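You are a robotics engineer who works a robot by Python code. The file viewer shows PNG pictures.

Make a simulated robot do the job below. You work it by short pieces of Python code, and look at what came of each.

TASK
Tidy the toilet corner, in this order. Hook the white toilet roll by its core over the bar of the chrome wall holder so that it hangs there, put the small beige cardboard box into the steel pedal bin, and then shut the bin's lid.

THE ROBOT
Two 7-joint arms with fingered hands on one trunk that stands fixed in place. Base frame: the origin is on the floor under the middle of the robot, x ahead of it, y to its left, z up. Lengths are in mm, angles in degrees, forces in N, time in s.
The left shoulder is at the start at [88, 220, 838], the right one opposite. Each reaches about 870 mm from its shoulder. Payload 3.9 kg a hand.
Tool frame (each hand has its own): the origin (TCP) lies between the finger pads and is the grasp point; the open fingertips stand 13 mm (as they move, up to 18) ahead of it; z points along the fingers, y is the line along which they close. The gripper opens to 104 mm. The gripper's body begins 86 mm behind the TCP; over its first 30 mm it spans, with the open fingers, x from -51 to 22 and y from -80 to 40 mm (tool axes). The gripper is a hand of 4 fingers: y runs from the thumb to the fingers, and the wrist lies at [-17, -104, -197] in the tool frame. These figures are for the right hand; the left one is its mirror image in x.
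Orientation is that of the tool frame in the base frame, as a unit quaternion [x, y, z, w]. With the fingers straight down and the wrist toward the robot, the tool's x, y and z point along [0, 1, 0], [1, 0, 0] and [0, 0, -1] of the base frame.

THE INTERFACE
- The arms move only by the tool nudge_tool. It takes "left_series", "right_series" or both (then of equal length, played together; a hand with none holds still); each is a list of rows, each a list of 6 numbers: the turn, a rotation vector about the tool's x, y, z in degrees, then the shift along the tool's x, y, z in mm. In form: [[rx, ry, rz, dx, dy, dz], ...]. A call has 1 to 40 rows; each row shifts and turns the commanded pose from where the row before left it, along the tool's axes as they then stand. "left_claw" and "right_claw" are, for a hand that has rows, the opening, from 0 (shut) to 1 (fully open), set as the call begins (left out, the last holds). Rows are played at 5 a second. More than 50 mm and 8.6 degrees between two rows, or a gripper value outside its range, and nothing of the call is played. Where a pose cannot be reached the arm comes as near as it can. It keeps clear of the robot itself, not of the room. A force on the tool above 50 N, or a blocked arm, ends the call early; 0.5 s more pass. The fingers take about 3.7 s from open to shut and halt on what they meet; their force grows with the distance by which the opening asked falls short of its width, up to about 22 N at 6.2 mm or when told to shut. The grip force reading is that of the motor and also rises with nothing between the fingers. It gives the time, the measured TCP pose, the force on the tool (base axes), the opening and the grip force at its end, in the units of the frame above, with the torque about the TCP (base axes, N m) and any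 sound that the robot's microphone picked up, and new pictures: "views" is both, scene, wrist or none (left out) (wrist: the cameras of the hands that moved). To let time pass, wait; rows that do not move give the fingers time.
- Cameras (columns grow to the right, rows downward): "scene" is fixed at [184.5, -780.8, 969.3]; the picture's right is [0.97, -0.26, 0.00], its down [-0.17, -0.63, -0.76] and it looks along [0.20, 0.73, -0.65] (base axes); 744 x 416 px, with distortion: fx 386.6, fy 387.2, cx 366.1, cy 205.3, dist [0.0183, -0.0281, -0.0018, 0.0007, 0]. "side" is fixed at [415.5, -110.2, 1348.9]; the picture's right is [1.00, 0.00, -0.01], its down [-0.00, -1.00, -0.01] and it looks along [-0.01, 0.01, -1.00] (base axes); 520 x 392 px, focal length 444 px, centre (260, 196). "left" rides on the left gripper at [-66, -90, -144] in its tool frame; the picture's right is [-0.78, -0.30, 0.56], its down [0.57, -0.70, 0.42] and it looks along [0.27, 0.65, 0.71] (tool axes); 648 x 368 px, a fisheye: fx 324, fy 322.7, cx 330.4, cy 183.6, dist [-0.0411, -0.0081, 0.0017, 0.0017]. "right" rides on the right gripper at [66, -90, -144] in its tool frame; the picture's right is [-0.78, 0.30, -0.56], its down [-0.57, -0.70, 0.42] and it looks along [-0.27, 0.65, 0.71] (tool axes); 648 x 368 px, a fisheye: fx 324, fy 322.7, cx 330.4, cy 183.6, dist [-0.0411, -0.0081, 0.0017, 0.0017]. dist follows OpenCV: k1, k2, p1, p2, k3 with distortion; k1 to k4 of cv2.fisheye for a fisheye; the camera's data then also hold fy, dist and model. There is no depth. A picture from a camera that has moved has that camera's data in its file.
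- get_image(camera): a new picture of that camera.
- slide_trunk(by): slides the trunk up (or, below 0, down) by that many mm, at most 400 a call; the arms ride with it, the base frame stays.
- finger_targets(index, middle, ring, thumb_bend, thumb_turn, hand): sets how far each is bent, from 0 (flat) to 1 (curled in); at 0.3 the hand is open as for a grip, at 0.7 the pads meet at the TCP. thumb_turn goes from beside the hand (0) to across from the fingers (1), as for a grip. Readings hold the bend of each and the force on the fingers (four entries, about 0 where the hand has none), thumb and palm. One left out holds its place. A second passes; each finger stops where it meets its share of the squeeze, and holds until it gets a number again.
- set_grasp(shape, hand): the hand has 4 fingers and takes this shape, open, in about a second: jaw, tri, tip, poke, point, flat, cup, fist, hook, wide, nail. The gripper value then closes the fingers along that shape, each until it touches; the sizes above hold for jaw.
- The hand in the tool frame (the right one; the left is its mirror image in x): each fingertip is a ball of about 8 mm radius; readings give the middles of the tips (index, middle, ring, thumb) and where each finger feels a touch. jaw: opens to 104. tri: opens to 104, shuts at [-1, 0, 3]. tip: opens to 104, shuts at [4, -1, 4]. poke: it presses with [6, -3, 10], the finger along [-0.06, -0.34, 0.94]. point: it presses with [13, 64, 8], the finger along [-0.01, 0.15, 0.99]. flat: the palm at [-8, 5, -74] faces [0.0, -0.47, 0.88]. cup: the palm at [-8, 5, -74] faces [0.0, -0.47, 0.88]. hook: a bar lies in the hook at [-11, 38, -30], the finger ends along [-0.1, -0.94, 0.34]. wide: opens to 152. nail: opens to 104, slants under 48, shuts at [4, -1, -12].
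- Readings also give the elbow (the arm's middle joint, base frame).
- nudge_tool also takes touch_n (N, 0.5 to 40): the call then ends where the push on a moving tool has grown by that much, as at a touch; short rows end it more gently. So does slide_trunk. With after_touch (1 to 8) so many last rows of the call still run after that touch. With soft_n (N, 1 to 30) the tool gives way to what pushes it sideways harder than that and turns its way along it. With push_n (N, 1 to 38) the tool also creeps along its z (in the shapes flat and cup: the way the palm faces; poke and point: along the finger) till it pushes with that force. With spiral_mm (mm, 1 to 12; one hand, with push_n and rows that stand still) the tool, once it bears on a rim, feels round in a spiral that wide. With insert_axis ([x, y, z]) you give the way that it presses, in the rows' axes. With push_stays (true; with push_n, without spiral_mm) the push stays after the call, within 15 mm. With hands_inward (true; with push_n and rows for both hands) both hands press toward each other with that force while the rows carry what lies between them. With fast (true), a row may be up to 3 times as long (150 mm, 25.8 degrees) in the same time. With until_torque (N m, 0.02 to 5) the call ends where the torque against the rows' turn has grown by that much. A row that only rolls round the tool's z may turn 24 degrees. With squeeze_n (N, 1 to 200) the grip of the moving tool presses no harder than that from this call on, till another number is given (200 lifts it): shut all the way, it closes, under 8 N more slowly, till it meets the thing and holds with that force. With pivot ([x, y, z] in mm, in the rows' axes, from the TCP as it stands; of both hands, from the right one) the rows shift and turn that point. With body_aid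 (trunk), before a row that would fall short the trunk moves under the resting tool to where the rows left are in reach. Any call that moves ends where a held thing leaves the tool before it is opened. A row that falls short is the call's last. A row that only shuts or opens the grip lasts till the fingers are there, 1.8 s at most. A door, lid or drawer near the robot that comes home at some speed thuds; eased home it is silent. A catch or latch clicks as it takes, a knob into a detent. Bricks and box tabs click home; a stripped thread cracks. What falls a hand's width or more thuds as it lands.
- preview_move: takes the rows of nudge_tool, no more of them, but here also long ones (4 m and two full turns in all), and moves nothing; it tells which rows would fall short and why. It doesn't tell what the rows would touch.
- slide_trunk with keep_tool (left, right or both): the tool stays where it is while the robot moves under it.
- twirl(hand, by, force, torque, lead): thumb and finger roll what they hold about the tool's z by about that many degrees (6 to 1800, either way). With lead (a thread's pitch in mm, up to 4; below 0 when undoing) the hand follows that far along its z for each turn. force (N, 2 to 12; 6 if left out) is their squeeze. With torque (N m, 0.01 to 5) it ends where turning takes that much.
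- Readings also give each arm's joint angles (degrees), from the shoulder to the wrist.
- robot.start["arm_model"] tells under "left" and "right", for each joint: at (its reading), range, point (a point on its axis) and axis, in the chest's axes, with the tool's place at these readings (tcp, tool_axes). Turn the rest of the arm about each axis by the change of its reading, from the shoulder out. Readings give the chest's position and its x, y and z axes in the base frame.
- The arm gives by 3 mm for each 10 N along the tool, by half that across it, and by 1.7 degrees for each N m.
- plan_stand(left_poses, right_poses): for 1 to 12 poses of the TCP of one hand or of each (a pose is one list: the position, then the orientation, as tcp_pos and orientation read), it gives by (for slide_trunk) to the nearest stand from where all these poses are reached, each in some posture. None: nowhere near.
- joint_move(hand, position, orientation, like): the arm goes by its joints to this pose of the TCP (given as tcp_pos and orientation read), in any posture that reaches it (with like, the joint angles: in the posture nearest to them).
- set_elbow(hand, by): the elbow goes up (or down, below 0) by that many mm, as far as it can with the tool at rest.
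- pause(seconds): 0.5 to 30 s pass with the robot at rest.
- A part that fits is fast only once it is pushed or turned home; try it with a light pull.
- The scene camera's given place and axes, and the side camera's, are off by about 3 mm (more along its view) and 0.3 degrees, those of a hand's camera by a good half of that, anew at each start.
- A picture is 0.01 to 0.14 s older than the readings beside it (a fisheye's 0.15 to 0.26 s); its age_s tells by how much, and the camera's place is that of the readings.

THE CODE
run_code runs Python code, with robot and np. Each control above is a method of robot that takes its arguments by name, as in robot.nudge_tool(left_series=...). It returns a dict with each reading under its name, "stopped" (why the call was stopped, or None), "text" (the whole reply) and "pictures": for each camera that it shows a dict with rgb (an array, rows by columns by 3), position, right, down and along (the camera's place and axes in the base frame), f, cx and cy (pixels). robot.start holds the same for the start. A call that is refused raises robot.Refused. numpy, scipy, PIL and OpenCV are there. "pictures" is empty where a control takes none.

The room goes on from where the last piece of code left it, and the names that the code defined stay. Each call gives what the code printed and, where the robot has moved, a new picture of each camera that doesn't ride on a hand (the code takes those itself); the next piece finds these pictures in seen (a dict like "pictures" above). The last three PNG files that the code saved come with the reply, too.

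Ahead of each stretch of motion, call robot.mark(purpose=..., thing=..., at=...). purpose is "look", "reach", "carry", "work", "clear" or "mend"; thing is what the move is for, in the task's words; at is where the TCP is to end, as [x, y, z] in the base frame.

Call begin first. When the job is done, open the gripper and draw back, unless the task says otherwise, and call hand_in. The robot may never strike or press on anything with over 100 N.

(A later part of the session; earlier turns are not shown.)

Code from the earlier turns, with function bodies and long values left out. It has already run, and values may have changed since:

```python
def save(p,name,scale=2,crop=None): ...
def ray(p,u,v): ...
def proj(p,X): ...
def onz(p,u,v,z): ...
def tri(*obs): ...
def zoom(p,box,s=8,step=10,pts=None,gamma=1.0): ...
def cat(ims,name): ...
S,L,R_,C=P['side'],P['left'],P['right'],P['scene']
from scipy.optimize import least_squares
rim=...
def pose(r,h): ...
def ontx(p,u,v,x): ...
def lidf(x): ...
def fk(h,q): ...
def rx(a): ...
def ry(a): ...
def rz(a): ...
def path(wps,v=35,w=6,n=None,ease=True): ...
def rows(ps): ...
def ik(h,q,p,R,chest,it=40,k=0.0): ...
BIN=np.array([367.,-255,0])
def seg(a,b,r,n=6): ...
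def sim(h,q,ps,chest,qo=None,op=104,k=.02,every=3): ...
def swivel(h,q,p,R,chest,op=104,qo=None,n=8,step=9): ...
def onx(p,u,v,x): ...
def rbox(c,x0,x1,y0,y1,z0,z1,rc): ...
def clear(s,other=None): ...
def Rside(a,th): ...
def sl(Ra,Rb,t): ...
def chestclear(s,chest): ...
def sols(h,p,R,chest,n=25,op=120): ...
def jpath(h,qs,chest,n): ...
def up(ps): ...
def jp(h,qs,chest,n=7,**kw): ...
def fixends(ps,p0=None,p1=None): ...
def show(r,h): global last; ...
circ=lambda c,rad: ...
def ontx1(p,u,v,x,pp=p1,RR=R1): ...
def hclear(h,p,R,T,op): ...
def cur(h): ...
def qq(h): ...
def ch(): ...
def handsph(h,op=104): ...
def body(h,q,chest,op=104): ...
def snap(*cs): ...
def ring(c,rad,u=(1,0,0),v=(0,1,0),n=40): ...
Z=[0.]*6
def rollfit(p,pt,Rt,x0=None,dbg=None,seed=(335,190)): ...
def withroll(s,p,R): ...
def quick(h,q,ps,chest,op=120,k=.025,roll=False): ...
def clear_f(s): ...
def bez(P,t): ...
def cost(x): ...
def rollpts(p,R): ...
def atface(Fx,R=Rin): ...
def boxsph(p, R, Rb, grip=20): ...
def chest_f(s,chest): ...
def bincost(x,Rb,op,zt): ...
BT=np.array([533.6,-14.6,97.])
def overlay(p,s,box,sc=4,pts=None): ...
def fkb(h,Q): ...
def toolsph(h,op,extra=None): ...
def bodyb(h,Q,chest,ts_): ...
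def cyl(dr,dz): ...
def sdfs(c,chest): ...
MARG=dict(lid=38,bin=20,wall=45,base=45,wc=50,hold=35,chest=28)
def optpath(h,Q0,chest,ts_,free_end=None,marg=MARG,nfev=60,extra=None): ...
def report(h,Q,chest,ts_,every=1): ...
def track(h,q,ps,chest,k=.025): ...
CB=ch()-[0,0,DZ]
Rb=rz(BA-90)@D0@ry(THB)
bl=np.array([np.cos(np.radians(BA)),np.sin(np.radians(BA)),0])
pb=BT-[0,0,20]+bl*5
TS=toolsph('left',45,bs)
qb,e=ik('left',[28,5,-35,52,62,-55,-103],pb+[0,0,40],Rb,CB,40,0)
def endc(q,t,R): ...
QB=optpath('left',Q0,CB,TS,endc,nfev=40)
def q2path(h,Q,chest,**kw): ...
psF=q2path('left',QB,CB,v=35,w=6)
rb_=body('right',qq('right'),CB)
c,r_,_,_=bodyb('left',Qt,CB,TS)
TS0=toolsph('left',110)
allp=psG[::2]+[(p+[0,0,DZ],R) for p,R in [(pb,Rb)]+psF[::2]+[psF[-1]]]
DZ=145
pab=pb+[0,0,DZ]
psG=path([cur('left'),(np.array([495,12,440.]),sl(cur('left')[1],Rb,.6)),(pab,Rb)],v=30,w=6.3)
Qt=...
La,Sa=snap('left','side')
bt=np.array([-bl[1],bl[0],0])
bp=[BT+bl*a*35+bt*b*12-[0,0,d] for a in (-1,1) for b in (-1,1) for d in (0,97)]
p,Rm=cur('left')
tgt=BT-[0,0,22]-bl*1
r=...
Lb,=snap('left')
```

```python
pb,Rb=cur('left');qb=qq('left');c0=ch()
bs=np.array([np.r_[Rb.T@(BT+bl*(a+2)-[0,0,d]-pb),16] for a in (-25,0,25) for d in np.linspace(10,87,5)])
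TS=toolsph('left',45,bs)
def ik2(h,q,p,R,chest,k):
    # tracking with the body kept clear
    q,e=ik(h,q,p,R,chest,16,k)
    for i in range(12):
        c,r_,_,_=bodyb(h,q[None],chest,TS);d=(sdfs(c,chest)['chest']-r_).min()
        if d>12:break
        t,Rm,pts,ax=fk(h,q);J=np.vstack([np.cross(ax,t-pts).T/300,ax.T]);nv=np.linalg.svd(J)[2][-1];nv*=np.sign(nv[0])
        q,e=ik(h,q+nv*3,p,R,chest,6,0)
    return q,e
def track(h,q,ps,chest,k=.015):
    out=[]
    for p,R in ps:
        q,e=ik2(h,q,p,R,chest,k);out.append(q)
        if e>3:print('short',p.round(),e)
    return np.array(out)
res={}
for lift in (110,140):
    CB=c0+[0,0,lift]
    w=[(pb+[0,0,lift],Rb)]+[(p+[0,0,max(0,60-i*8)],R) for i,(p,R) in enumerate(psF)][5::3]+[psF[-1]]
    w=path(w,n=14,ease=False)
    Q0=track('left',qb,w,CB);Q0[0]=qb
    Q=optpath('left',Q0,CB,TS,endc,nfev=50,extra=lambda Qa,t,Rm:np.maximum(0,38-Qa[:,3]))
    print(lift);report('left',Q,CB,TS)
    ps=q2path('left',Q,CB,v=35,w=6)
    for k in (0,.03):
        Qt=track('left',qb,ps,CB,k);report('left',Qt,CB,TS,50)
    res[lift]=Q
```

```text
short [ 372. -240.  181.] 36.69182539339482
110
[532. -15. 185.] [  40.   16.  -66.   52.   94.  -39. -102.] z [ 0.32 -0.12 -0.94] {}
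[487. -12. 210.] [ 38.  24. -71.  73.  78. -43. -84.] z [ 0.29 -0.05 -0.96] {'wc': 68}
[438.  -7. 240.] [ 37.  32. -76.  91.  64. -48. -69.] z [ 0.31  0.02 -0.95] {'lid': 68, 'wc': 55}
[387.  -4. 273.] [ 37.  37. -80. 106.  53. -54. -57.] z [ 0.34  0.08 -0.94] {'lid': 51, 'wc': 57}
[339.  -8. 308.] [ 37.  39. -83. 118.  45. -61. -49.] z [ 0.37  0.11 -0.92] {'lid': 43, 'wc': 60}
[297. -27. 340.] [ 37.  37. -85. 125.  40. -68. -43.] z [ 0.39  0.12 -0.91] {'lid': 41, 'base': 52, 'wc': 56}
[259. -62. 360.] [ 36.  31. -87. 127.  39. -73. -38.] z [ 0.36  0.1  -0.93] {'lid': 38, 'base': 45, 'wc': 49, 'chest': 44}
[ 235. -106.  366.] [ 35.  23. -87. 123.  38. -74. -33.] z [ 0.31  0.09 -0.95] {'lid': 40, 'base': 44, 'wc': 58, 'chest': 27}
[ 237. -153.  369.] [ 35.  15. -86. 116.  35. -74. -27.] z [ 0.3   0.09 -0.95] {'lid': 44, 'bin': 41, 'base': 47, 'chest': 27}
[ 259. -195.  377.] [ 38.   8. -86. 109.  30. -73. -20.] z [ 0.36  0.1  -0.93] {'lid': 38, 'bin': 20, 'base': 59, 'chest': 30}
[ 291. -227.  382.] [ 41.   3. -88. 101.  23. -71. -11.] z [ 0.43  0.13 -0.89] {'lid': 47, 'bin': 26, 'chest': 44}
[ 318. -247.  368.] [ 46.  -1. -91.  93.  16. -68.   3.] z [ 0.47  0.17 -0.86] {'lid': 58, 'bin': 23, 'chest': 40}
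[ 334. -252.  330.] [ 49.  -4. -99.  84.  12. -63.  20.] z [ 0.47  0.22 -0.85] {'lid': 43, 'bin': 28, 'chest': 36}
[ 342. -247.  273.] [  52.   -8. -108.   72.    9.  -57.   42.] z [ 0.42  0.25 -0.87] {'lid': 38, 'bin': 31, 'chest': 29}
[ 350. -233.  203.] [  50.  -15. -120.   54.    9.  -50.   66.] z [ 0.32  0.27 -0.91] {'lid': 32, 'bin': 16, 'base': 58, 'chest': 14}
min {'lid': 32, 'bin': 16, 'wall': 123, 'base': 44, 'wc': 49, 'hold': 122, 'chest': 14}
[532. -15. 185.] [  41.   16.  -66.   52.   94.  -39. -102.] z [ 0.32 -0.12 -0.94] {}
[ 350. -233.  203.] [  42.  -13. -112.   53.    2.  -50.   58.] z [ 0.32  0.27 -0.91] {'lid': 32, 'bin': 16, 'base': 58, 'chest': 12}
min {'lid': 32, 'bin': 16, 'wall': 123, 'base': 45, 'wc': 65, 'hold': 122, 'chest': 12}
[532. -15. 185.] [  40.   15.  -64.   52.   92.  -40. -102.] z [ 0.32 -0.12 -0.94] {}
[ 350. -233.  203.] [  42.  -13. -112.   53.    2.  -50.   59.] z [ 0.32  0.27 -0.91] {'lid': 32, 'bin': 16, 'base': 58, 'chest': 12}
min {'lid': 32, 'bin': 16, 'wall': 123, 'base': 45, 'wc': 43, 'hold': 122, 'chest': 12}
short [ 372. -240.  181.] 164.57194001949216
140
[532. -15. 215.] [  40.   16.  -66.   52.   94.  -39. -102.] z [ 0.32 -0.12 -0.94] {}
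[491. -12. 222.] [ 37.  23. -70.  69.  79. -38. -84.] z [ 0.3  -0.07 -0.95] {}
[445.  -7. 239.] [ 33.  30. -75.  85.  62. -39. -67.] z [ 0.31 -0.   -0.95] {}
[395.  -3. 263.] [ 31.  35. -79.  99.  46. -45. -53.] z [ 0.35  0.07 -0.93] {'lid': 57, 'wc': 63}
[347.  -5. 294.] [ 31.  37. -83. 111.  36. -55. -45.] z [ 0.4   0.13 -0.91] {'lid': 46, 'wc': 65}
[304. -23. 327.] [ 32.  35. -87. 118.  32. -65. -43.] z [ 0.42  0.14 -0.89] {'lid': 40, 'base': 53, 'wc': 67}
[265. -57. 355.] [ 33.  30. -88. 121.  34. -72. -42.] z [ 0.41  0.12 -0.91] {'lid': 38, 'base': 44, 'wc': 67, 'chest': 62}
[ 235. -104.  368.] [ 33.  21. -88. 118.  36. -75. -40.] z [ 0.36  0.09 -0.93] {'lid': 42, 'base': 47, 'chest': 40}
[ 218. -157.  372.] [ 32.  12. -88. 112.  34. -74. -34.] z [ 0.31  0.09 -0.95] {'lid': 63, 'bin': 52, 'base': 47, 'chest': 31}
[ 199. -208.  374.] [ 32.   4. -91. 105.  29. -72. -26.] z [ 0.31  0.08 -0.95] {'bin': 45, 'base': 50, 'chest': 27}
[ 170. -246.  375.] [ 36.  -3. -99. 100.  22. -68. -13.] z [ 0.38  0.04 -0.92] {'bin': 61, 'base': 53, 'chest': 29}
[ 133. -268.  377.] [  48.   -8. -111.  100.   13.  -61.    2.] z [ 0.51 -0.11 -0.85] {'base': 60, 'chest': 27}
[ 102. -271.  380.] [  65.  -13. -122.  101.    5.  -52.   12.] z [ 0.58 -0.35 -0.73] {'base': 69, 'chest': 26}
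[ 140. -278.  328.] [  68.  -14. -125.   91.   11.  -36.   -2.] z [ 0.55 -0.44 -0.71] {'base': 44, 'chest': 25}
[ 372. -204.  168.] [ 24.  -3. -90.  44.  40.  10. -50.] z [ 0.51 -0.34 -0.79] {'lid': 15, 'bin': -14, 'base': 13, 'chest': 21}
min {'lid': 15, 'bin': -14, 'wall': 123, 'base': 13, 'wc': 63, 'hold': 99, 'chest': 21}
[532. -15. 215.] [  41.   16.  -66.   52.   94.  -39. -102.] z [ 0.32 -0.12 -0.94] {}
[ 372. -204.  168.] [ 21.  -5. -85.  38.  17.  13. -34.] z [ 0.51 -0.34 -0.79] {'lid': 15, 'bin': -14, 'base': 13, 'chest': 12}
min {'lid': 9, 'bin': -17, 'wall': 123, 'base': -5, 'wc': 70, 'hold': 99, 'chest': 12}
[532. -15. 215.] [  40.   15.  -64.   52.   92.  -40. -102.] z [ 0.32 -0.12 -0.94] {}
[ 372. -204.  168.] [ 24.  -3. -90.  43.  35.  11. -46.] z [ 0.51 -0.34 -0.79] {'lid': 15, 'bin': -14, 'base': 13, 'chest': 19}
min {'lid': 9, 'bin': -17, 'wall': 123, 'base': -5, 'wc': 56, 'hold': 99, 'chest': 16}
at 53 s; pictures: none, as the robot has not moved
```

```python
for z in (0,15,30,45):print(z,[round(np.linalg.norm(onz(R_,u,v,z)[:2]-BIN[:2])) for u,v in [(118,306.5),(97,315),(140,312),(85,340)]])
lift=92;CB=c0+[0,0,lift]
Q=optpath('left',res[110],CB,TS,endc,nfev=50,extra=lambda Qa,t,Rm:np.maximum(0,38-Qa[:,3]))
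report('left',Q,CB,TS)
psF=q2path('left',Q,CB,v=32,w=6)
for k in (0,.015,.03):
    Qt=track('left',qb,psF,CB,k);report('left',Qt,CB,TS,50)
print(len(psF),robot.preview_move(left_series=rows(psF))['text'])
rb_=body('right',qq('right'),CB)
c,r_,_,_=bodyb('left',Qt,CB,TS);print('other',(np.linalg.norm(c[:,:,None]-rb_[:,:3],axis=3)-r_[:,None]-rb_[:,3]).min())
```

```text
0 [99, 98, 102, 106]
15 [98, 97, 101, 104]
30 [97, 95, 100, 101]
45 [96, 93, 99, 99]
[532. -15. 167.] [  40.   16.  -66.   52.   94.  -39. -102.] z [ 0.32 -0.12 -0.94] {}
[487. -14. 196.] [ 40.  24. -72.  72.  80. -45. -86.] z [ 0.28 -0.06 -0.96] {'wc': 60}
[436. -12. 230.] [ 40.  31. -77.  91.  68. -50. -72.] z [ 0.3   0.02 -0.96] {'lid': 64, 'wc': 49}
[384. -11. 267.] [ 41.  36. -82. 106.  57. -57. -60.] z [ 0.34  0.07 -0.94] {'lid': 46, 'wc': 51}
[335. -16. 304.] [ 42.  38. -85. 119.  50. -63. -51.] z [ 0.37  0.1  -0.92] {'lid': 38, 'wc': 56}
[294. -34. 339.] [ 42.  37. -87. 127.  45. -70. -44.] z [ 0.39  0.1  -0.92] {'lid': 43, 'base': 51, 'wc': 54}
[258. -66. 360.] [ 41.  31. -87. 129.  44. -73. -38.] z [ 0.36  0.08 -0.93] {'lid': 37, 'base': 45, 'wc': 49, 'chest': 41}
[ 234. -109.  368.] [ 39.  24. -86. 125.  43. -74. -32.] z [ 0.29  0.07 -0.95] {'lid': 40, 'base': 45, 'wc': 54, 'chest': 27}
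[ 238. -156.  374.] [ 38.  16. -84. 119.  39. -73. -25.] z [ 0.26  0.06 -0.96] {'lid': 44, 'bin': 41, 'base': 50, 'chest': 27}
[ 260. -199.  381.] [ 39.   9. -84. 112.  32. -72. -18.] z [ 0.32  0.07 -0.95] {'lid': 39, 'bin': 23, 'base': 63, 'chest': 28}
[ 294. -230.  384.] [ 43.   4. -86. 104.  24. -71.  -7.] z [ 0.4   0.1  -0.91] {'lid': 47, 'bin': 27, 'chest': 42}
[ 322. -248.  366.] [ 47.   0. -90.  95.  18. -68.   7.] z [ 0.44  0.17 -0.88] {'lid': 52, 'bin': 22, 'chest': 43}
[ 337. -251.  323.] [ 51.  -3. -98.  85.  13. -65.  25.] z [ 0.43  0.23 -0.87] {'lid': 39, 'bin': 29, 'chest': 38}
[ 344. -245.  264.] [  53.   -8. -107.   73.   12.  -60.   46.] z [ 0.36  0.28 -0.89] {'lid': 38, 'bin': 30, 'chest': 30}
[ 350. -228.  194.] [  51.  -14. -118.   57.   15.  -54.   69.] z [ 0.24  0.3  -0.92] {'lid': 32, 'bin': 16, 'base': 61, 'chest': 16}
min {'lid': 32, 'bin': 16, 'wall': 123, 'base': 45, 'wc': 49, 'hold': 131, 'chest': 16}
[532. -15. 167.] [  41.   16.  -66.   52.   94.  -39. -102.] z [ 0.32 -0.12 -0.94] {}
[ 350. -228.  194.] [  41.  -12. -108.   55.    4.  -55.   58.] z [ 0.24  0.3  -0.92] {'lid': 32, 'bin': 16, 'base': 61, 'chest': 12}
min {'lid': 32, 'bin': 16, 'wall': 123, 'base': 45, 'wc': 61, 'hold': 128, 'chest': 12}
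[532. -15. 167.] [  40.   15.  -65.   52.   93.  -40. -102.] z [ 0.32 -0.12 -0.94] {}
[ 350. -228.  194.] [  40.  -12. -107.   55.    3.  -55.   58.] z [ 0.24  0.3  -0.92] {'lid': 32, 'bin': 16, 'base': 61, 'chest': 12}
min {'lid': 32, 'bin': 16, 'wall': 123, 'base': 45, 'wc': 46, 'hold': 128, 'chest': 12}
[532. -15. 167.] [  40.   15.  -64.   52.   92.  -40. -102.] z [ 0.32 -0.12 -0.94] {}
[ 350. -228.  194.] [  41.  -12. -108.   55.    5.  -55.   59.] z [ 0.24  0.3  -0.92] {'lid': 32, 'bin': 16, 'base': 61, 'chest': 12}
min {'lid': 32, 'bin': 16, 'wall': 123, 'base': 45, 'wc': 38, 'hold': 128, 'chest': 12}
34 left hand would fall short: row 15, 16, 17, 29, 30, 31, 32, 33 (row 15: the arm would meet the robot's body; short by 22.0 mm and 2.0 degrees; no clear posture reaches the last pose from here; it does with the tool turned by [-17.0, 25.0, 3.0] degrees about the base axes; with body_aid the robot looks for a place from which the rows are in reach)
left fingertips at the last pose, as now bent (base frame): [[354.0, -244.0, 92.0], [369.0, -235.0, 99.0], [383.0, -224.0, 110.0], [339.0, -210.0, 100.0]]
other 192.8744875436745
at 53 s; pictures: scene, side
```

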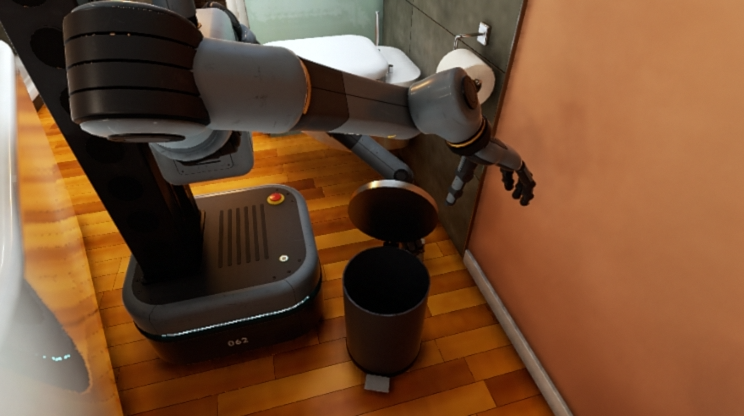

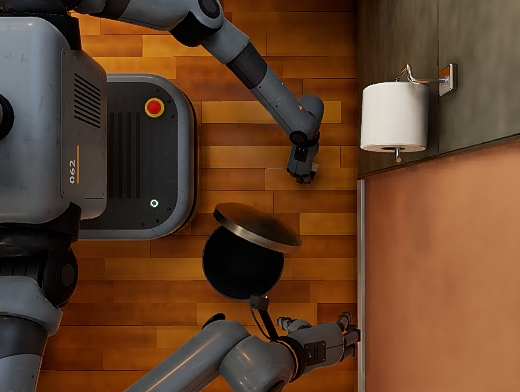

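```python
robot.mark(purpose='carry',thing='small beige cardboard box',at=[350.,-230.,190.])
r=robot.slide_trunk(by=88);show(r,'left')
CB=ch()
psF=fixends(q2path('left',Q,CB,v=32,w=6),cur('left'),None)
print(len(psF),robot.preview_move(left_series=rows(psF))['text'])
Qt=track('left',qq('left'),psF,CB);report('left',Qt,CB,TS,3)
Lc,=snap('left')
cat([zoom(Lb,(200,90,480,368),3,20,gamma=.7),zoom(Lc,(200,90,480,368),3,20,gamma=.7)],'a.png')
```

```text
t 54.6 stopped None chest [0.8, -0.4, 768.7]
{'tcp_pos': [533.1, -13.2, 162.0], 'orientation': [0.968, -0.183, 0.17, 0.032], 'contact_force': [-0.1, 0.3, -1.0], 'moment': [0.01, 0.03, 0.01], 'opening': 19.2, 'gripper_force': 5.9, 'shape': 'wide', 'bend': [0.64, 0.64, 0.65, 0.61, 1.0], 'finger forces': [3.6, 1.5, 1.2, 0.0, 6.5, 0.0], 'fingertips': [[-7.6, 15.7, 3.5], [10.6, 15.5, 3.3], [30.9, 13.7, 0.3], [0.2, -22.0, 3.2]], 'touch': [[-8.9, 9.7, 4.0], [10.9, 8.9, 3.9], [29.6, 7.6, 0.9], [0.0, -15.0, 3.0]], 'joint angles': [40.8, 15.6, -66.3, 52.0, 94.3, -39.0, -102.3], 'elbow': [282.5, 251.5, 561.4]}
{'trunk travel left (down, up)': [-222.0, 718.0]}
34 left hand would fall short: row 32, 33 (row 32: the arm would meet the robot's body; short by 9.0 mm and 2.0 degrees; the last pose is in reach with the trunk moved by -50.0 mm; with body_aid the robot looks for a place from which the rows are in reach)
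left fingertips at the last pose, as now bent (base frame): [[354.0, -245.0, 181.0], [369.0, -236.0, 188.0], [382.0, -226.0, 200.0], [338.0, -211.0, 190.0]]
[533. -13. 162.] [  40.   16.  -66.   52.   94.  -39. -103.] z [ 0.32 -0.12 -0.94] {}
[508. -13. 178.] [ 40.  21. -70.  64.  86. -42. -92.] z [ 0.29 -0.09 -0.95] {'wc': 67}
[448. -12. 218.] [ 41.  30. -77.  87.  71. -48. -74.] z [ 0.29  0.   -0.96] {'wc': 49}
[375. -10. 269.] [ 41.  37. -82. 109.  55. -58. -58.] z [ 0.34  0.08 -0.94] {'lid': 47, 'wc': 48}
[307. -25. 323.] [ 41.  37. -85. 125.  46. -68. -47.] z [ 0.39  0.1  -0.92] {'lid': 42, 'base': 56, 'wc': 48}
[248. -80. 359.] [ 40.  29. -86. 128.  43. -74. -36.] z [ 0.33  0.08 -0.94] {'lid': 40, 'base': 41, 'wc': 44, 'chest': 34}
[ 242. -165.  370.] [ 39.  15. -85. 118.  38. -72. -23.] z [ 0.27  0.06 -0.96] {'lid': 42, 'bin': 31, 'base': 48, 'chest': 27}
[ 290. -226.  380.] [ 40.   4. -85. 105.  24. -72. -10.] z [ 0.39  0.1  -0.92] {'lid': 45, 'bin': 24, 'chest': 39}
[ 329. -250.  349.] [ 39.  -3. -87.  91.  10. -69.   4.] z [ 0.44  0.19 -0.88] {'lid': 44, 'bin': 22, 'chest': 32}
[ 343. -247.  277.] [ 32.  -8. -90.  74.  -3. -63.  21.] z [ 0.38  0.27 -0.88] {'lid': 38, 'bin': 33, 'chest': 17}
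[ 348. -235.  216.] [ 35. -10. -98.  61.  -3. -58.  43.] z [ 0.29  0.3  -0.91] {'lid': 34, 'bin': 21, 'chest': 12}
[ 351. -228.  190.] [  41.  -12. -107.   55.    4.  -55.   58.] z [ 0.24  0.3  -0.92] {'lid': 32, 'bin': 13, 'base': 57, 'chest': 12}
min {'lid': 32, 'bin': 13, 'wall': 123, 'base': 40, 'wc': 43, 'hold': 131, 'chest': 12}
at 55 s; pictures: scene, side, a.png
```

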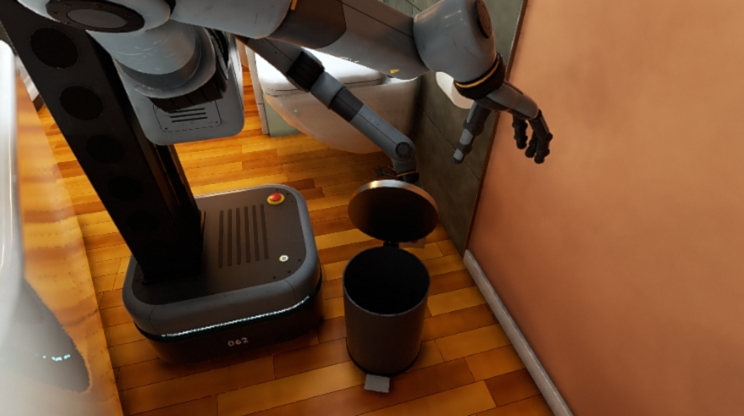

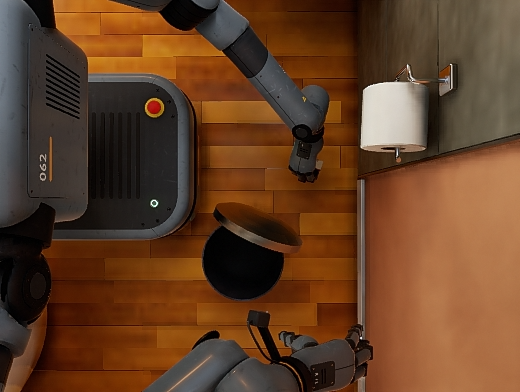

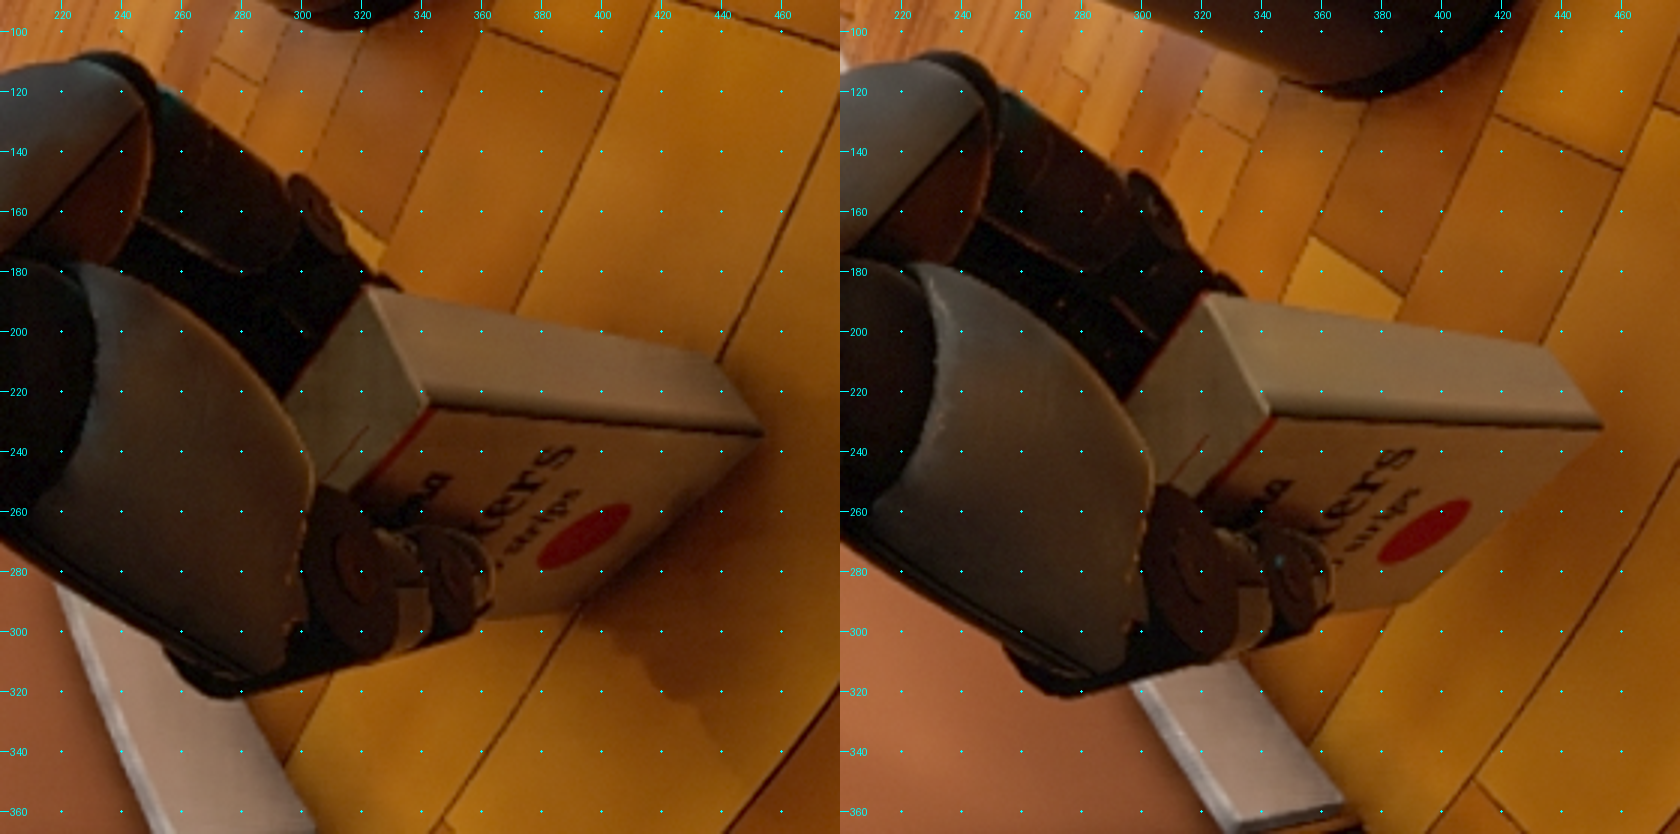

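```python
w=psF[:27]
ps=path([w[0]]+w[4:-2:2]+[w[-1]],v=32,w=6)
rw=np.array(rows(ps));print(len(rw),np.linalg.norm(rw[:,:3],axis=1).max(),np.linalg.norm(rw[:,3:],axis=1).max())
Qt=track('left',qq('left'),ps,CB);report('left',Qt,CB,TS,50)
pv=robot.preview_move(left_series=rows(ps))['text'];print(pv)
if pv.startswith('every'):
    r=robot.nudge_tool(left_series=rows(ps));show(r,'left')
    report('left',[qq('left')],ch(),TS)
Ld,Sd,Cd,Rd=snap('left','side','scene','right')
cat([zoom(Ld,(0,0,648,368),2,40,gamma=.6,pts=ring(BIN+[0,0,276],98.5))],'a.png')
cat([zoom(Sd,(130,130,330,320),5,20,gamma=.6),zoom(Cd,(280,100,460,330),4,20,gamma=.6)],'b.png')
```

```text
28 5.640511587399255 29.882030202183948
[533. -13. 162.] [  40.   16.  -66.   52.   94.  -39. -103.] z [ 0.32 -0.12 -0.94] {}
[ 340. -250.  303.] [ 35.  -6. -90.  80.   1. -66.  15.] z [ 0.41  0.25 -0.88] {'lid': 37, 'bin': 31, 'chest': 22}
min {'lid': 37, 'bin': 18, 'wall': 123, 'base': 40, 'wc': 44, 'hold': 131, 'chest': 22}
every row is in reach
left fingertips at the last pose, as now bent (base frame): [[337.0, -266.0, 293.0], [354.0, -265.0, 301.0], [369.0, -262.0, 314.0], [336.0, -229.0, 305.0]]
t 60.7 stopped None chest [0.7, -0.6, 768.4]
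{'tcp_pos': [339.3, -251.1, 302.8], 'orientation': [0.966, 0.068, 0.221, -0.115], 'contact_force': [0.1, -0.6, -0.7], 'moment': [-0.01, -0.03, -0.01], 'opening': 18.7, 'gripper_force': 5.9, 'shape': 'wide', 'bend': [0.64, 0.64, 0.65, 0.61, 1.0], 'finger forces': [3.8, 1.6, 1.3, 0.0, 6.5, 0.0], 'fingertips': [[-7.6, 15.7, 3.5], [10.6, 15.5, 3.3], [30.9, 13.7, 0.3], [-0.2, -21.2, 2.6]], 'touch': [[-7.6, 10.0, 3.1], [10.4, 9.0, 4.4], [30.6, 8.2, 0.8], [0.2, -14.6, 2.9]], 'joint angles': [47.6, -4.8, -97.3, 81.2, 10.4, -64.4, 26.3], 'elbow': [273.6, 142.9, 568.3], "joints allow a turn about the tool's z of": [50.0, -30.0]}
{'trunk travel left (down, up)': [-222.0, 718.0]}
[ 340. -251.  303.] [ 48.  -5. -97.  81.  10. -64.  26.] z [ 0.41  0.25 -0.88] {'lid': 39, 'bin': 31, 'chest': 33}
min {'lid': 39, 'bin': 31, 'wall': 308, 'base': 111, 'wc': 188, 'hold': 268, 'chest': 33}
at 61 s; pictures: scene, side, a.png, b.png
```

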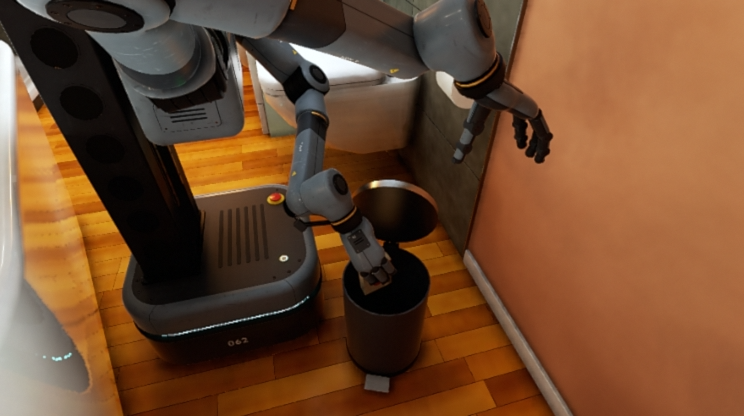

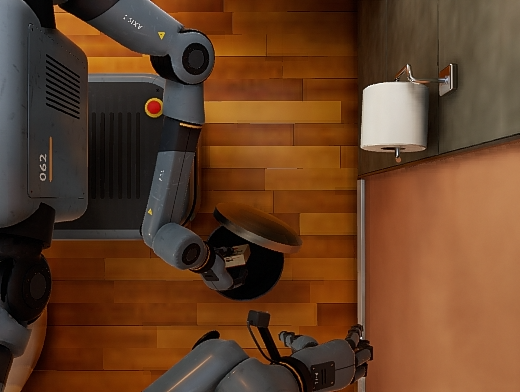

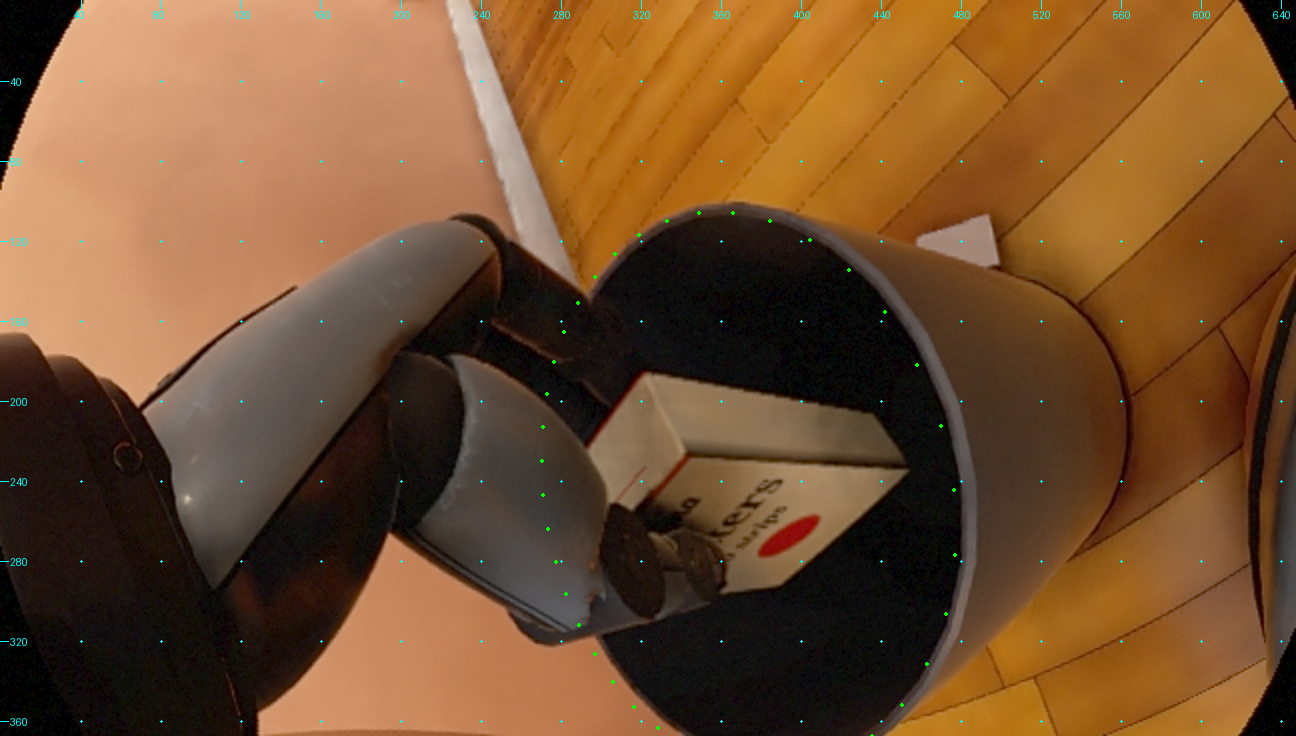

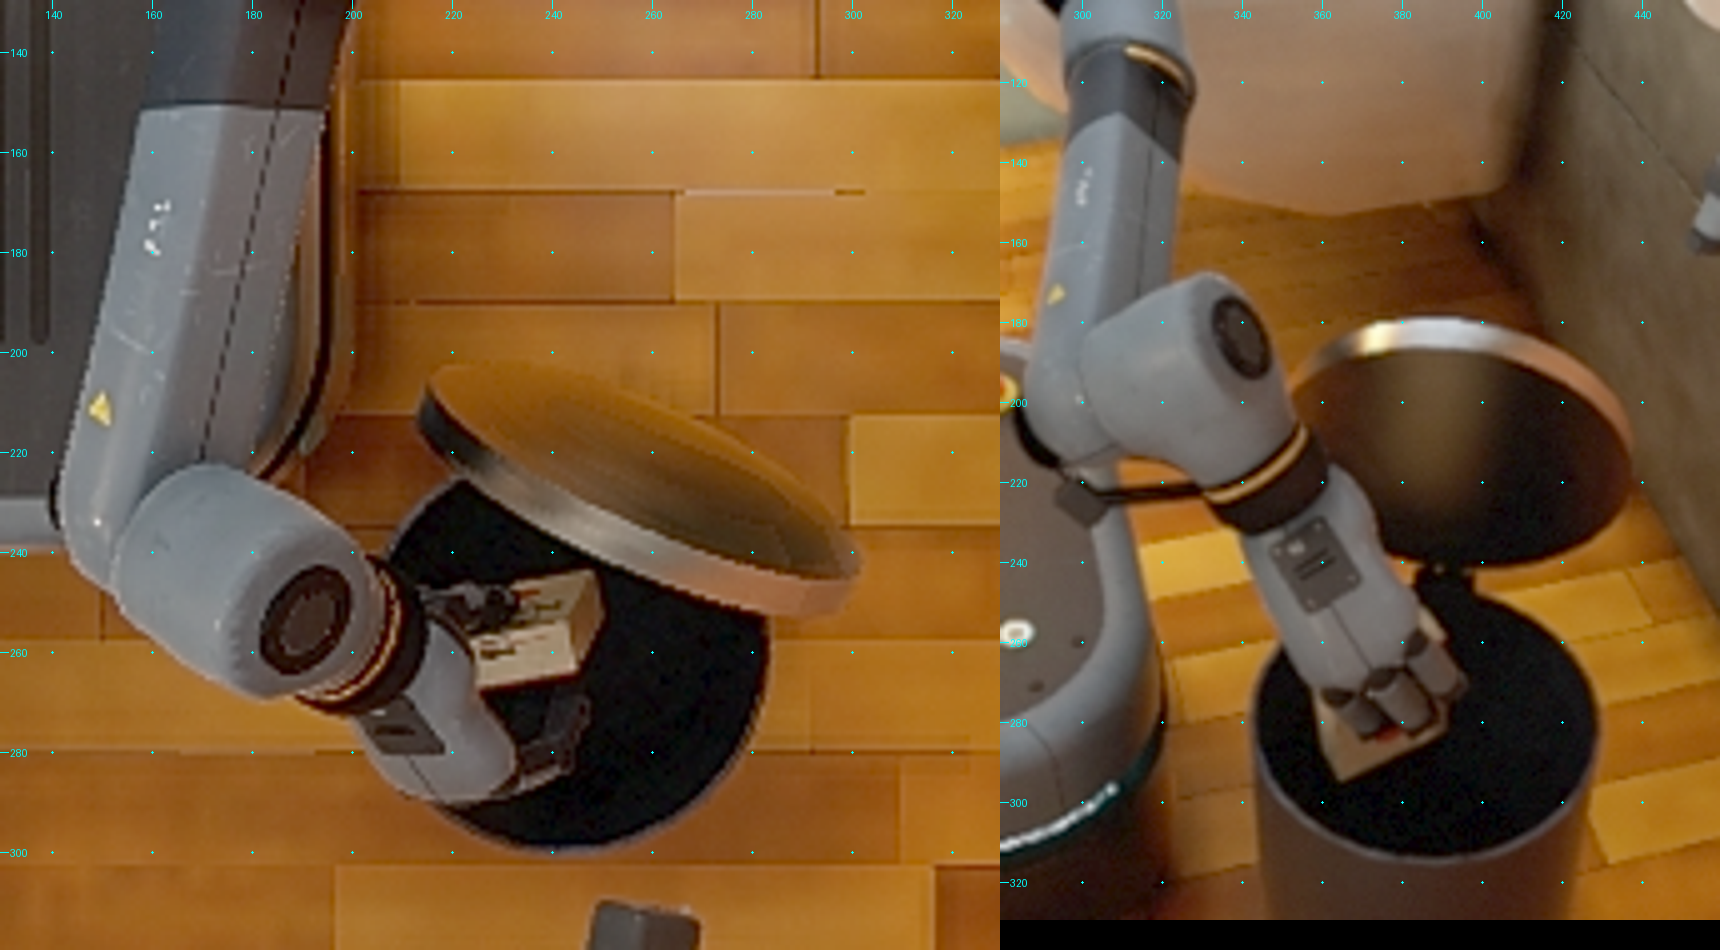

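```python
rim2=rim+[(Ld,u/2,v/2) for u,v in [(735,202),(640,230),(830,228),(900,298),(950,385),(976,495),(965,600),(930,690),(590,290)]]*2
def f(x):return [np.linalg.norm(onz(p,u,v,x[2])[:2]-x[:2])-x[3] for p,u,v in rim2]
s=least_squares(f,[370,-250,280,100]);print('bin',s.x,np.round(s.fun,1))
BIN=np.r_[s.x[:2],0];RIMZ=s.x[2]
def endc2(q,t,R):
    b=bs[:,:3]@R.T+t
    return np.r_[(b[:,2].min()-12-80)/8,np.maximum(0,np.linalg.norm(b[:,:2]-BIN[:2],axis=1)-62)]
cands={}
for cm in (28,34):
    Q0=np.linspace(qq('left'),Q[-1],4)
    Qd=optpath('left',Q0,ch(),toolsph('left',50,bs),endc2,marg=dict(MARG,lid=27,chest=cm,bin=20),extra=lambda Qa,t,Rm:np.maximum(0,35-Qa[:,3]))
    report('left',Qd,ch(),TS)
    ps=fixends(q2path('left',Qd,ch(),v=14,w=4),cur('left'),None);cands[cm]=ps
    print(robot.preview_move(left_series=rows(ps))['text'])
ps=path([cur('left'),(np.array([350,-233,197.]),psF[-3][1])],v=14,w=4);cands['a']=ps
report('left',track('left',qq('left'),ps,ch()),ch(),TS,20);print(robot.preview_move(left_series=rows(ps))['text'])
ps=path([cur('left'),(np.array([358,-231,188.]),psF[-2][1])],v=14,w=4);cands['b']=ps
report('left',track('left',qq('left'),ps,ch()),ch(),TS,20);print(robot.preview_move(left_series=rows(ps))['text'])
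```

```text
bin [ 365.35414594 -254.27891225  272.56916866  100.39355219] [-0.4 -2.3 -0.9 -1.4 -1.5 -6.7  3.8 -2.3  2.5 -3.3 -0.7 -0.2 -0.2  0.9  1.4  2.1  0.8  0.9  0.9 -0.2  0.5 -0.5  0.9  1.4  2.1  0.8  0.9  0.9 -0.2  0.5 -0.5]
[ 340. -251.  303.] [ 48.  -5. -97.  81.  10. -64.  26.] z [ 0.41  0.25 -0.88] {'lid': 39, 'bin': 33, 'chest': 33}
[ 343. -244.  268.] [  51.   -6. -104.   76.   11.  -61.   40.] z [ 0.36  0.27 -0.89] {'lid': 34, 'bin': 32, 'chest': 32}
[ 347. -235.  232.] [  53.   -8. -111.   69.   12.  -57.   54.] z [ 0.31  0.28 -0.91] {'lid': 28, 'bin': 24, 'chest': 29}
[ 351. -227.  193.] [  53.  -12. -118.   61.   15.  -52.   68.] z [ 0.24  0.28 -0.93] {'lid': 23, 'bin': 17, 'base': 59, 'chest': 21}
min {'lid': 23, 'bin': 17, 'wall': 290, 'base': 59, 'wc': 188, 'hold': 258, 'chest': 21}
every row is in reach
left fingertips at the last pose, as now bent (base frame): [[354.0, -243.0, 185.0], [370.0, -234.0, 192.0], [384.0, -224.0, 203.0], [341.0, -208.0, 193.0]]
[ 340. -251.  303.] [ 48.  -5. -97.  81.  10. -64.  26.] z [ 0.41  0.25 -0.88] {'lid': 39, 'bin': 33, 'chest': 33}
[ 344. -244.  275.] [  52.   -5. -104.   78.   10.  -61.   40.] z [ 0.39  0.25 -0.88] {'lid': 32, 'bin': 35, 'chest': 35}
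[ 348. -236.  242.] [  54.   -7. -112.   73.    9.  -57.   54.] z [ 0.36  0.25 -0.9 ] {'lid': 26, 'bin': 25, 'chest': 33}
[ 355. -228.  200.] [  54.  -11. -119.   63.   10.  -53.   68.] z [ 0.31  0.26 -0.91] {'lid': 23, 'bin': 18, 'base': 55, 'chest': 24}
min {'lid': 23, 'bin': 18, 'wall': 288, 'base': 55, 'wc': 188, 'hold': 252, 'chest': 24}
every row is in reach
left fingertips at the last pose, as now bent (base frame): [[357.0, -244.0, 192.0], [373.0, -236.0, 200.0], [387.0, -227.0, 212.0], [346.0, -209.0, 200.0]]
[ 339. -251.  303.] [ 47.  -5. -97.  81.  10. -65.  26.] z [ 0.41  0.25 -0.88] {'lid': 39, 'bin': 31, 'chest': 32}
[ 350. -233.  197.] [  39.  -12. -105.   56.    2.  -55.   53.] z [ 0.27  0.3  -0.92] {'lid': 34, 'bin': 19, 'base': 62, 'chest': 12}
min {'lid': 33, 'bin': 19, 'wall': 292, 'base': 62, 'wc': 183, 'hold': 270, 'chest': 12}
left hand would fall short: row 8 (row 8: the arm would meet the robot's body; short by 12.0 mm and 3.0 degrees; the last pose is in reach with the trunk moved by -50.0 mm; with body_aid the robot looks for a place from which the rows are in reach)
left fingertips at the last pose, as now bent (base frame): [[353.0, -249.0, 188.0], [368.0, -240.0, 196.0], [383.0, -231.0, 207.0], [340.0, -214.0, 197.0]]
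[ 339. -251.  303.] [ 47.  -5. -97.  81.  10. -65.  26.] z [ 0.41  0.25 -0.88] {'lid': 39, 'bin': 31, 'chest': 32}
[ 358. -231.  188.] [  44.  -13. -110.   54.    7.  -53.   59.] z [ 0.25  0.3  -0.92] {'lid': 29, 'bin': 17, 'base': 57, 'chest': 12}
min {'lid': 29, 'bin': 17, 'wall': 283, 'base': 57, 'wc': 183, 'hold': 270, 'chest': 12}
left hand would fall short: row 10, 11 (row 10: the arm would meet the robot's body; short by 10.0 mm and 2.0 degrees; the last pose is in reach with the trunk moved by -50.0 mm; with body_aid the robot looks for a place from which the rows are in reach)
left fingertips at the last pose, as now bent (base frame): [[362.0, -247.0, 180.0], [377.0, -238.0, 187.0], [391.0, -228.0, 198.0], [347.0, -212.0, 188.0]]
at 61 s; pictures: scene, side
```

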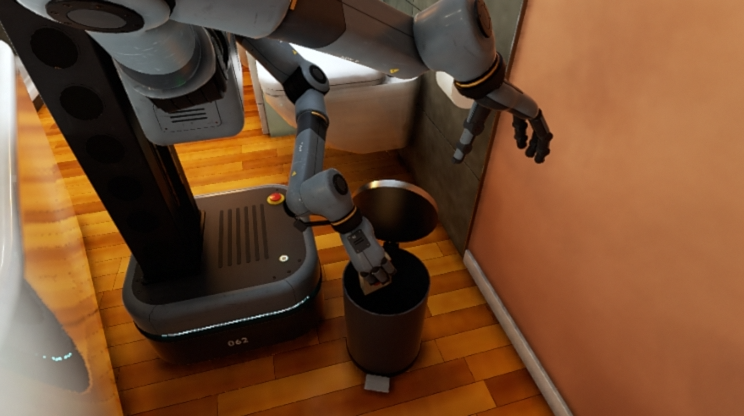

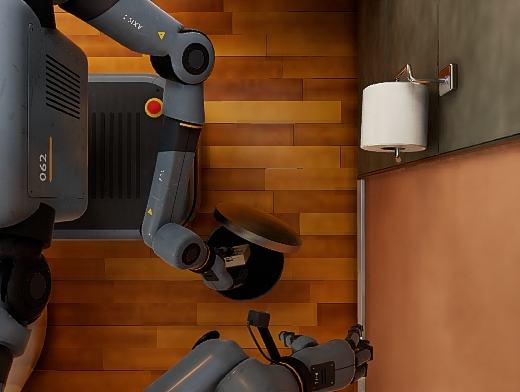

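```python
psIn=cands[28];psCarry=psF
robot.mark(purpose='carry',thing='small beige cardboard box',at=[float(x) for x in psIn[-1][0]])
r=robot.nudge_tool(left_series=rows(psIn),touch_n=3);show(r,'left')
for dz in (0,10,20,30):report('left',[qq('left')],ch()-[0,0,dz],TS)
Ld,Sd,Cd,Rd=snap('left','side','scene','right')
cat([zoom(Ld,(0,0,648,368),2,40,gamma=.5,pts=ring(BIN+[0,0,35],96))],'a.png')
cat([zoom(Sd,(130,130,330,320),5,20,gamma=.6),zoom(Cd,(280,100,460,330),4,20,gamma=.6)],'b.png')
```

```text
t 66.1 stopped None chest [0.7, -0.6, 768.9]
{'tcp_pos': [352.3, -227.0, 194.0], 'orientation': [0.946, 0.261, 0.16, -0.103], 'contact_force': [0.1, -0.5, -0.5], 'moment': [0.03, 0.01, -0.02], 'opening': 18.3, 'gripper_force': 5.9, 'shape': 'wide', 'bend': [0.63, 0.63, 0.65, 0.61, 1.0], 'finger forces': [3.2, 1.3, 2.0, 0.0, 6.4, 0.0], 'fingertips': [[-7.6, 15.7, 3.5], [10.6, 15.5, 3.3], [30.6, 14.9, 0.5], [1.0, -20.5, 3.5]], 'touch': [[-7.5, 9.5, 4.1], [10.7, 9.8, 5.6], [30.1, 8.8, 0.6], [1.6, -14.5, 2.7]], 'joint angles': [41.7, -10.3, -106.8, 58.1, 3.9, -53.9, 56.3], 'elbow': [237.3, 122.4, 549.5], "joints allow a turn about the tool's z of": [50.0, 0.0]}
{'trunk travel left (down, up)': [-222.0, 718.0]}
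[ 353. -227.  193.] [  42.  -10. -107.   58.    4.  -54.   56.] z [ 0.25  0.28 -0.93] {'lid': 23, 'bin': 18, 'base': 59, 'chest': 17}
min {'lid': 23, 'bin': 18, 'wall': 288, 'base': 59, 'wc': 196, 'hold': 300, 'chest': 17}
[ 353. -227.  183.] [  42.  -10. -107.   58.    4.  -54.   56.] z [ 0.25  0.28 -0.93] {'lid': 24, 'bin': 10, 'base': 50, 'chest': 17}
min {'lid': 24, 'bin': 10, 'wall': 288, 'base': 50, 'wc': 192, 'hold': 301, 'chest': 17}
[ 353. -227.  173.] [  42.  -10. -107.   58.    4.  -54.   56.] z [ 0.25  0.28 -0.93] {'lid': 25, 'bin': 3, 'base': 40, 'chest': 17}
min {'lid': 25, 'bin': 3, 'wall': 288, 'base': 40, 'wc': 187, 'hold': 302, 'chest': 17}
[ 353. -227.  163.] [  42.  -10. -107.   58.    4.  -54.   56.] z [ 0.25  0.28 -0.93] {'lid': 27, 'bin': -2, 'base': 32, 'chest': 17}
min {'lid': 27, 'bin': -2, 'wall': 288, 'base': 32, 'wc': 184, 'hold': 304, 'chest': 17}
at 66 s; pictures: scene, side, a.png, b.png
```

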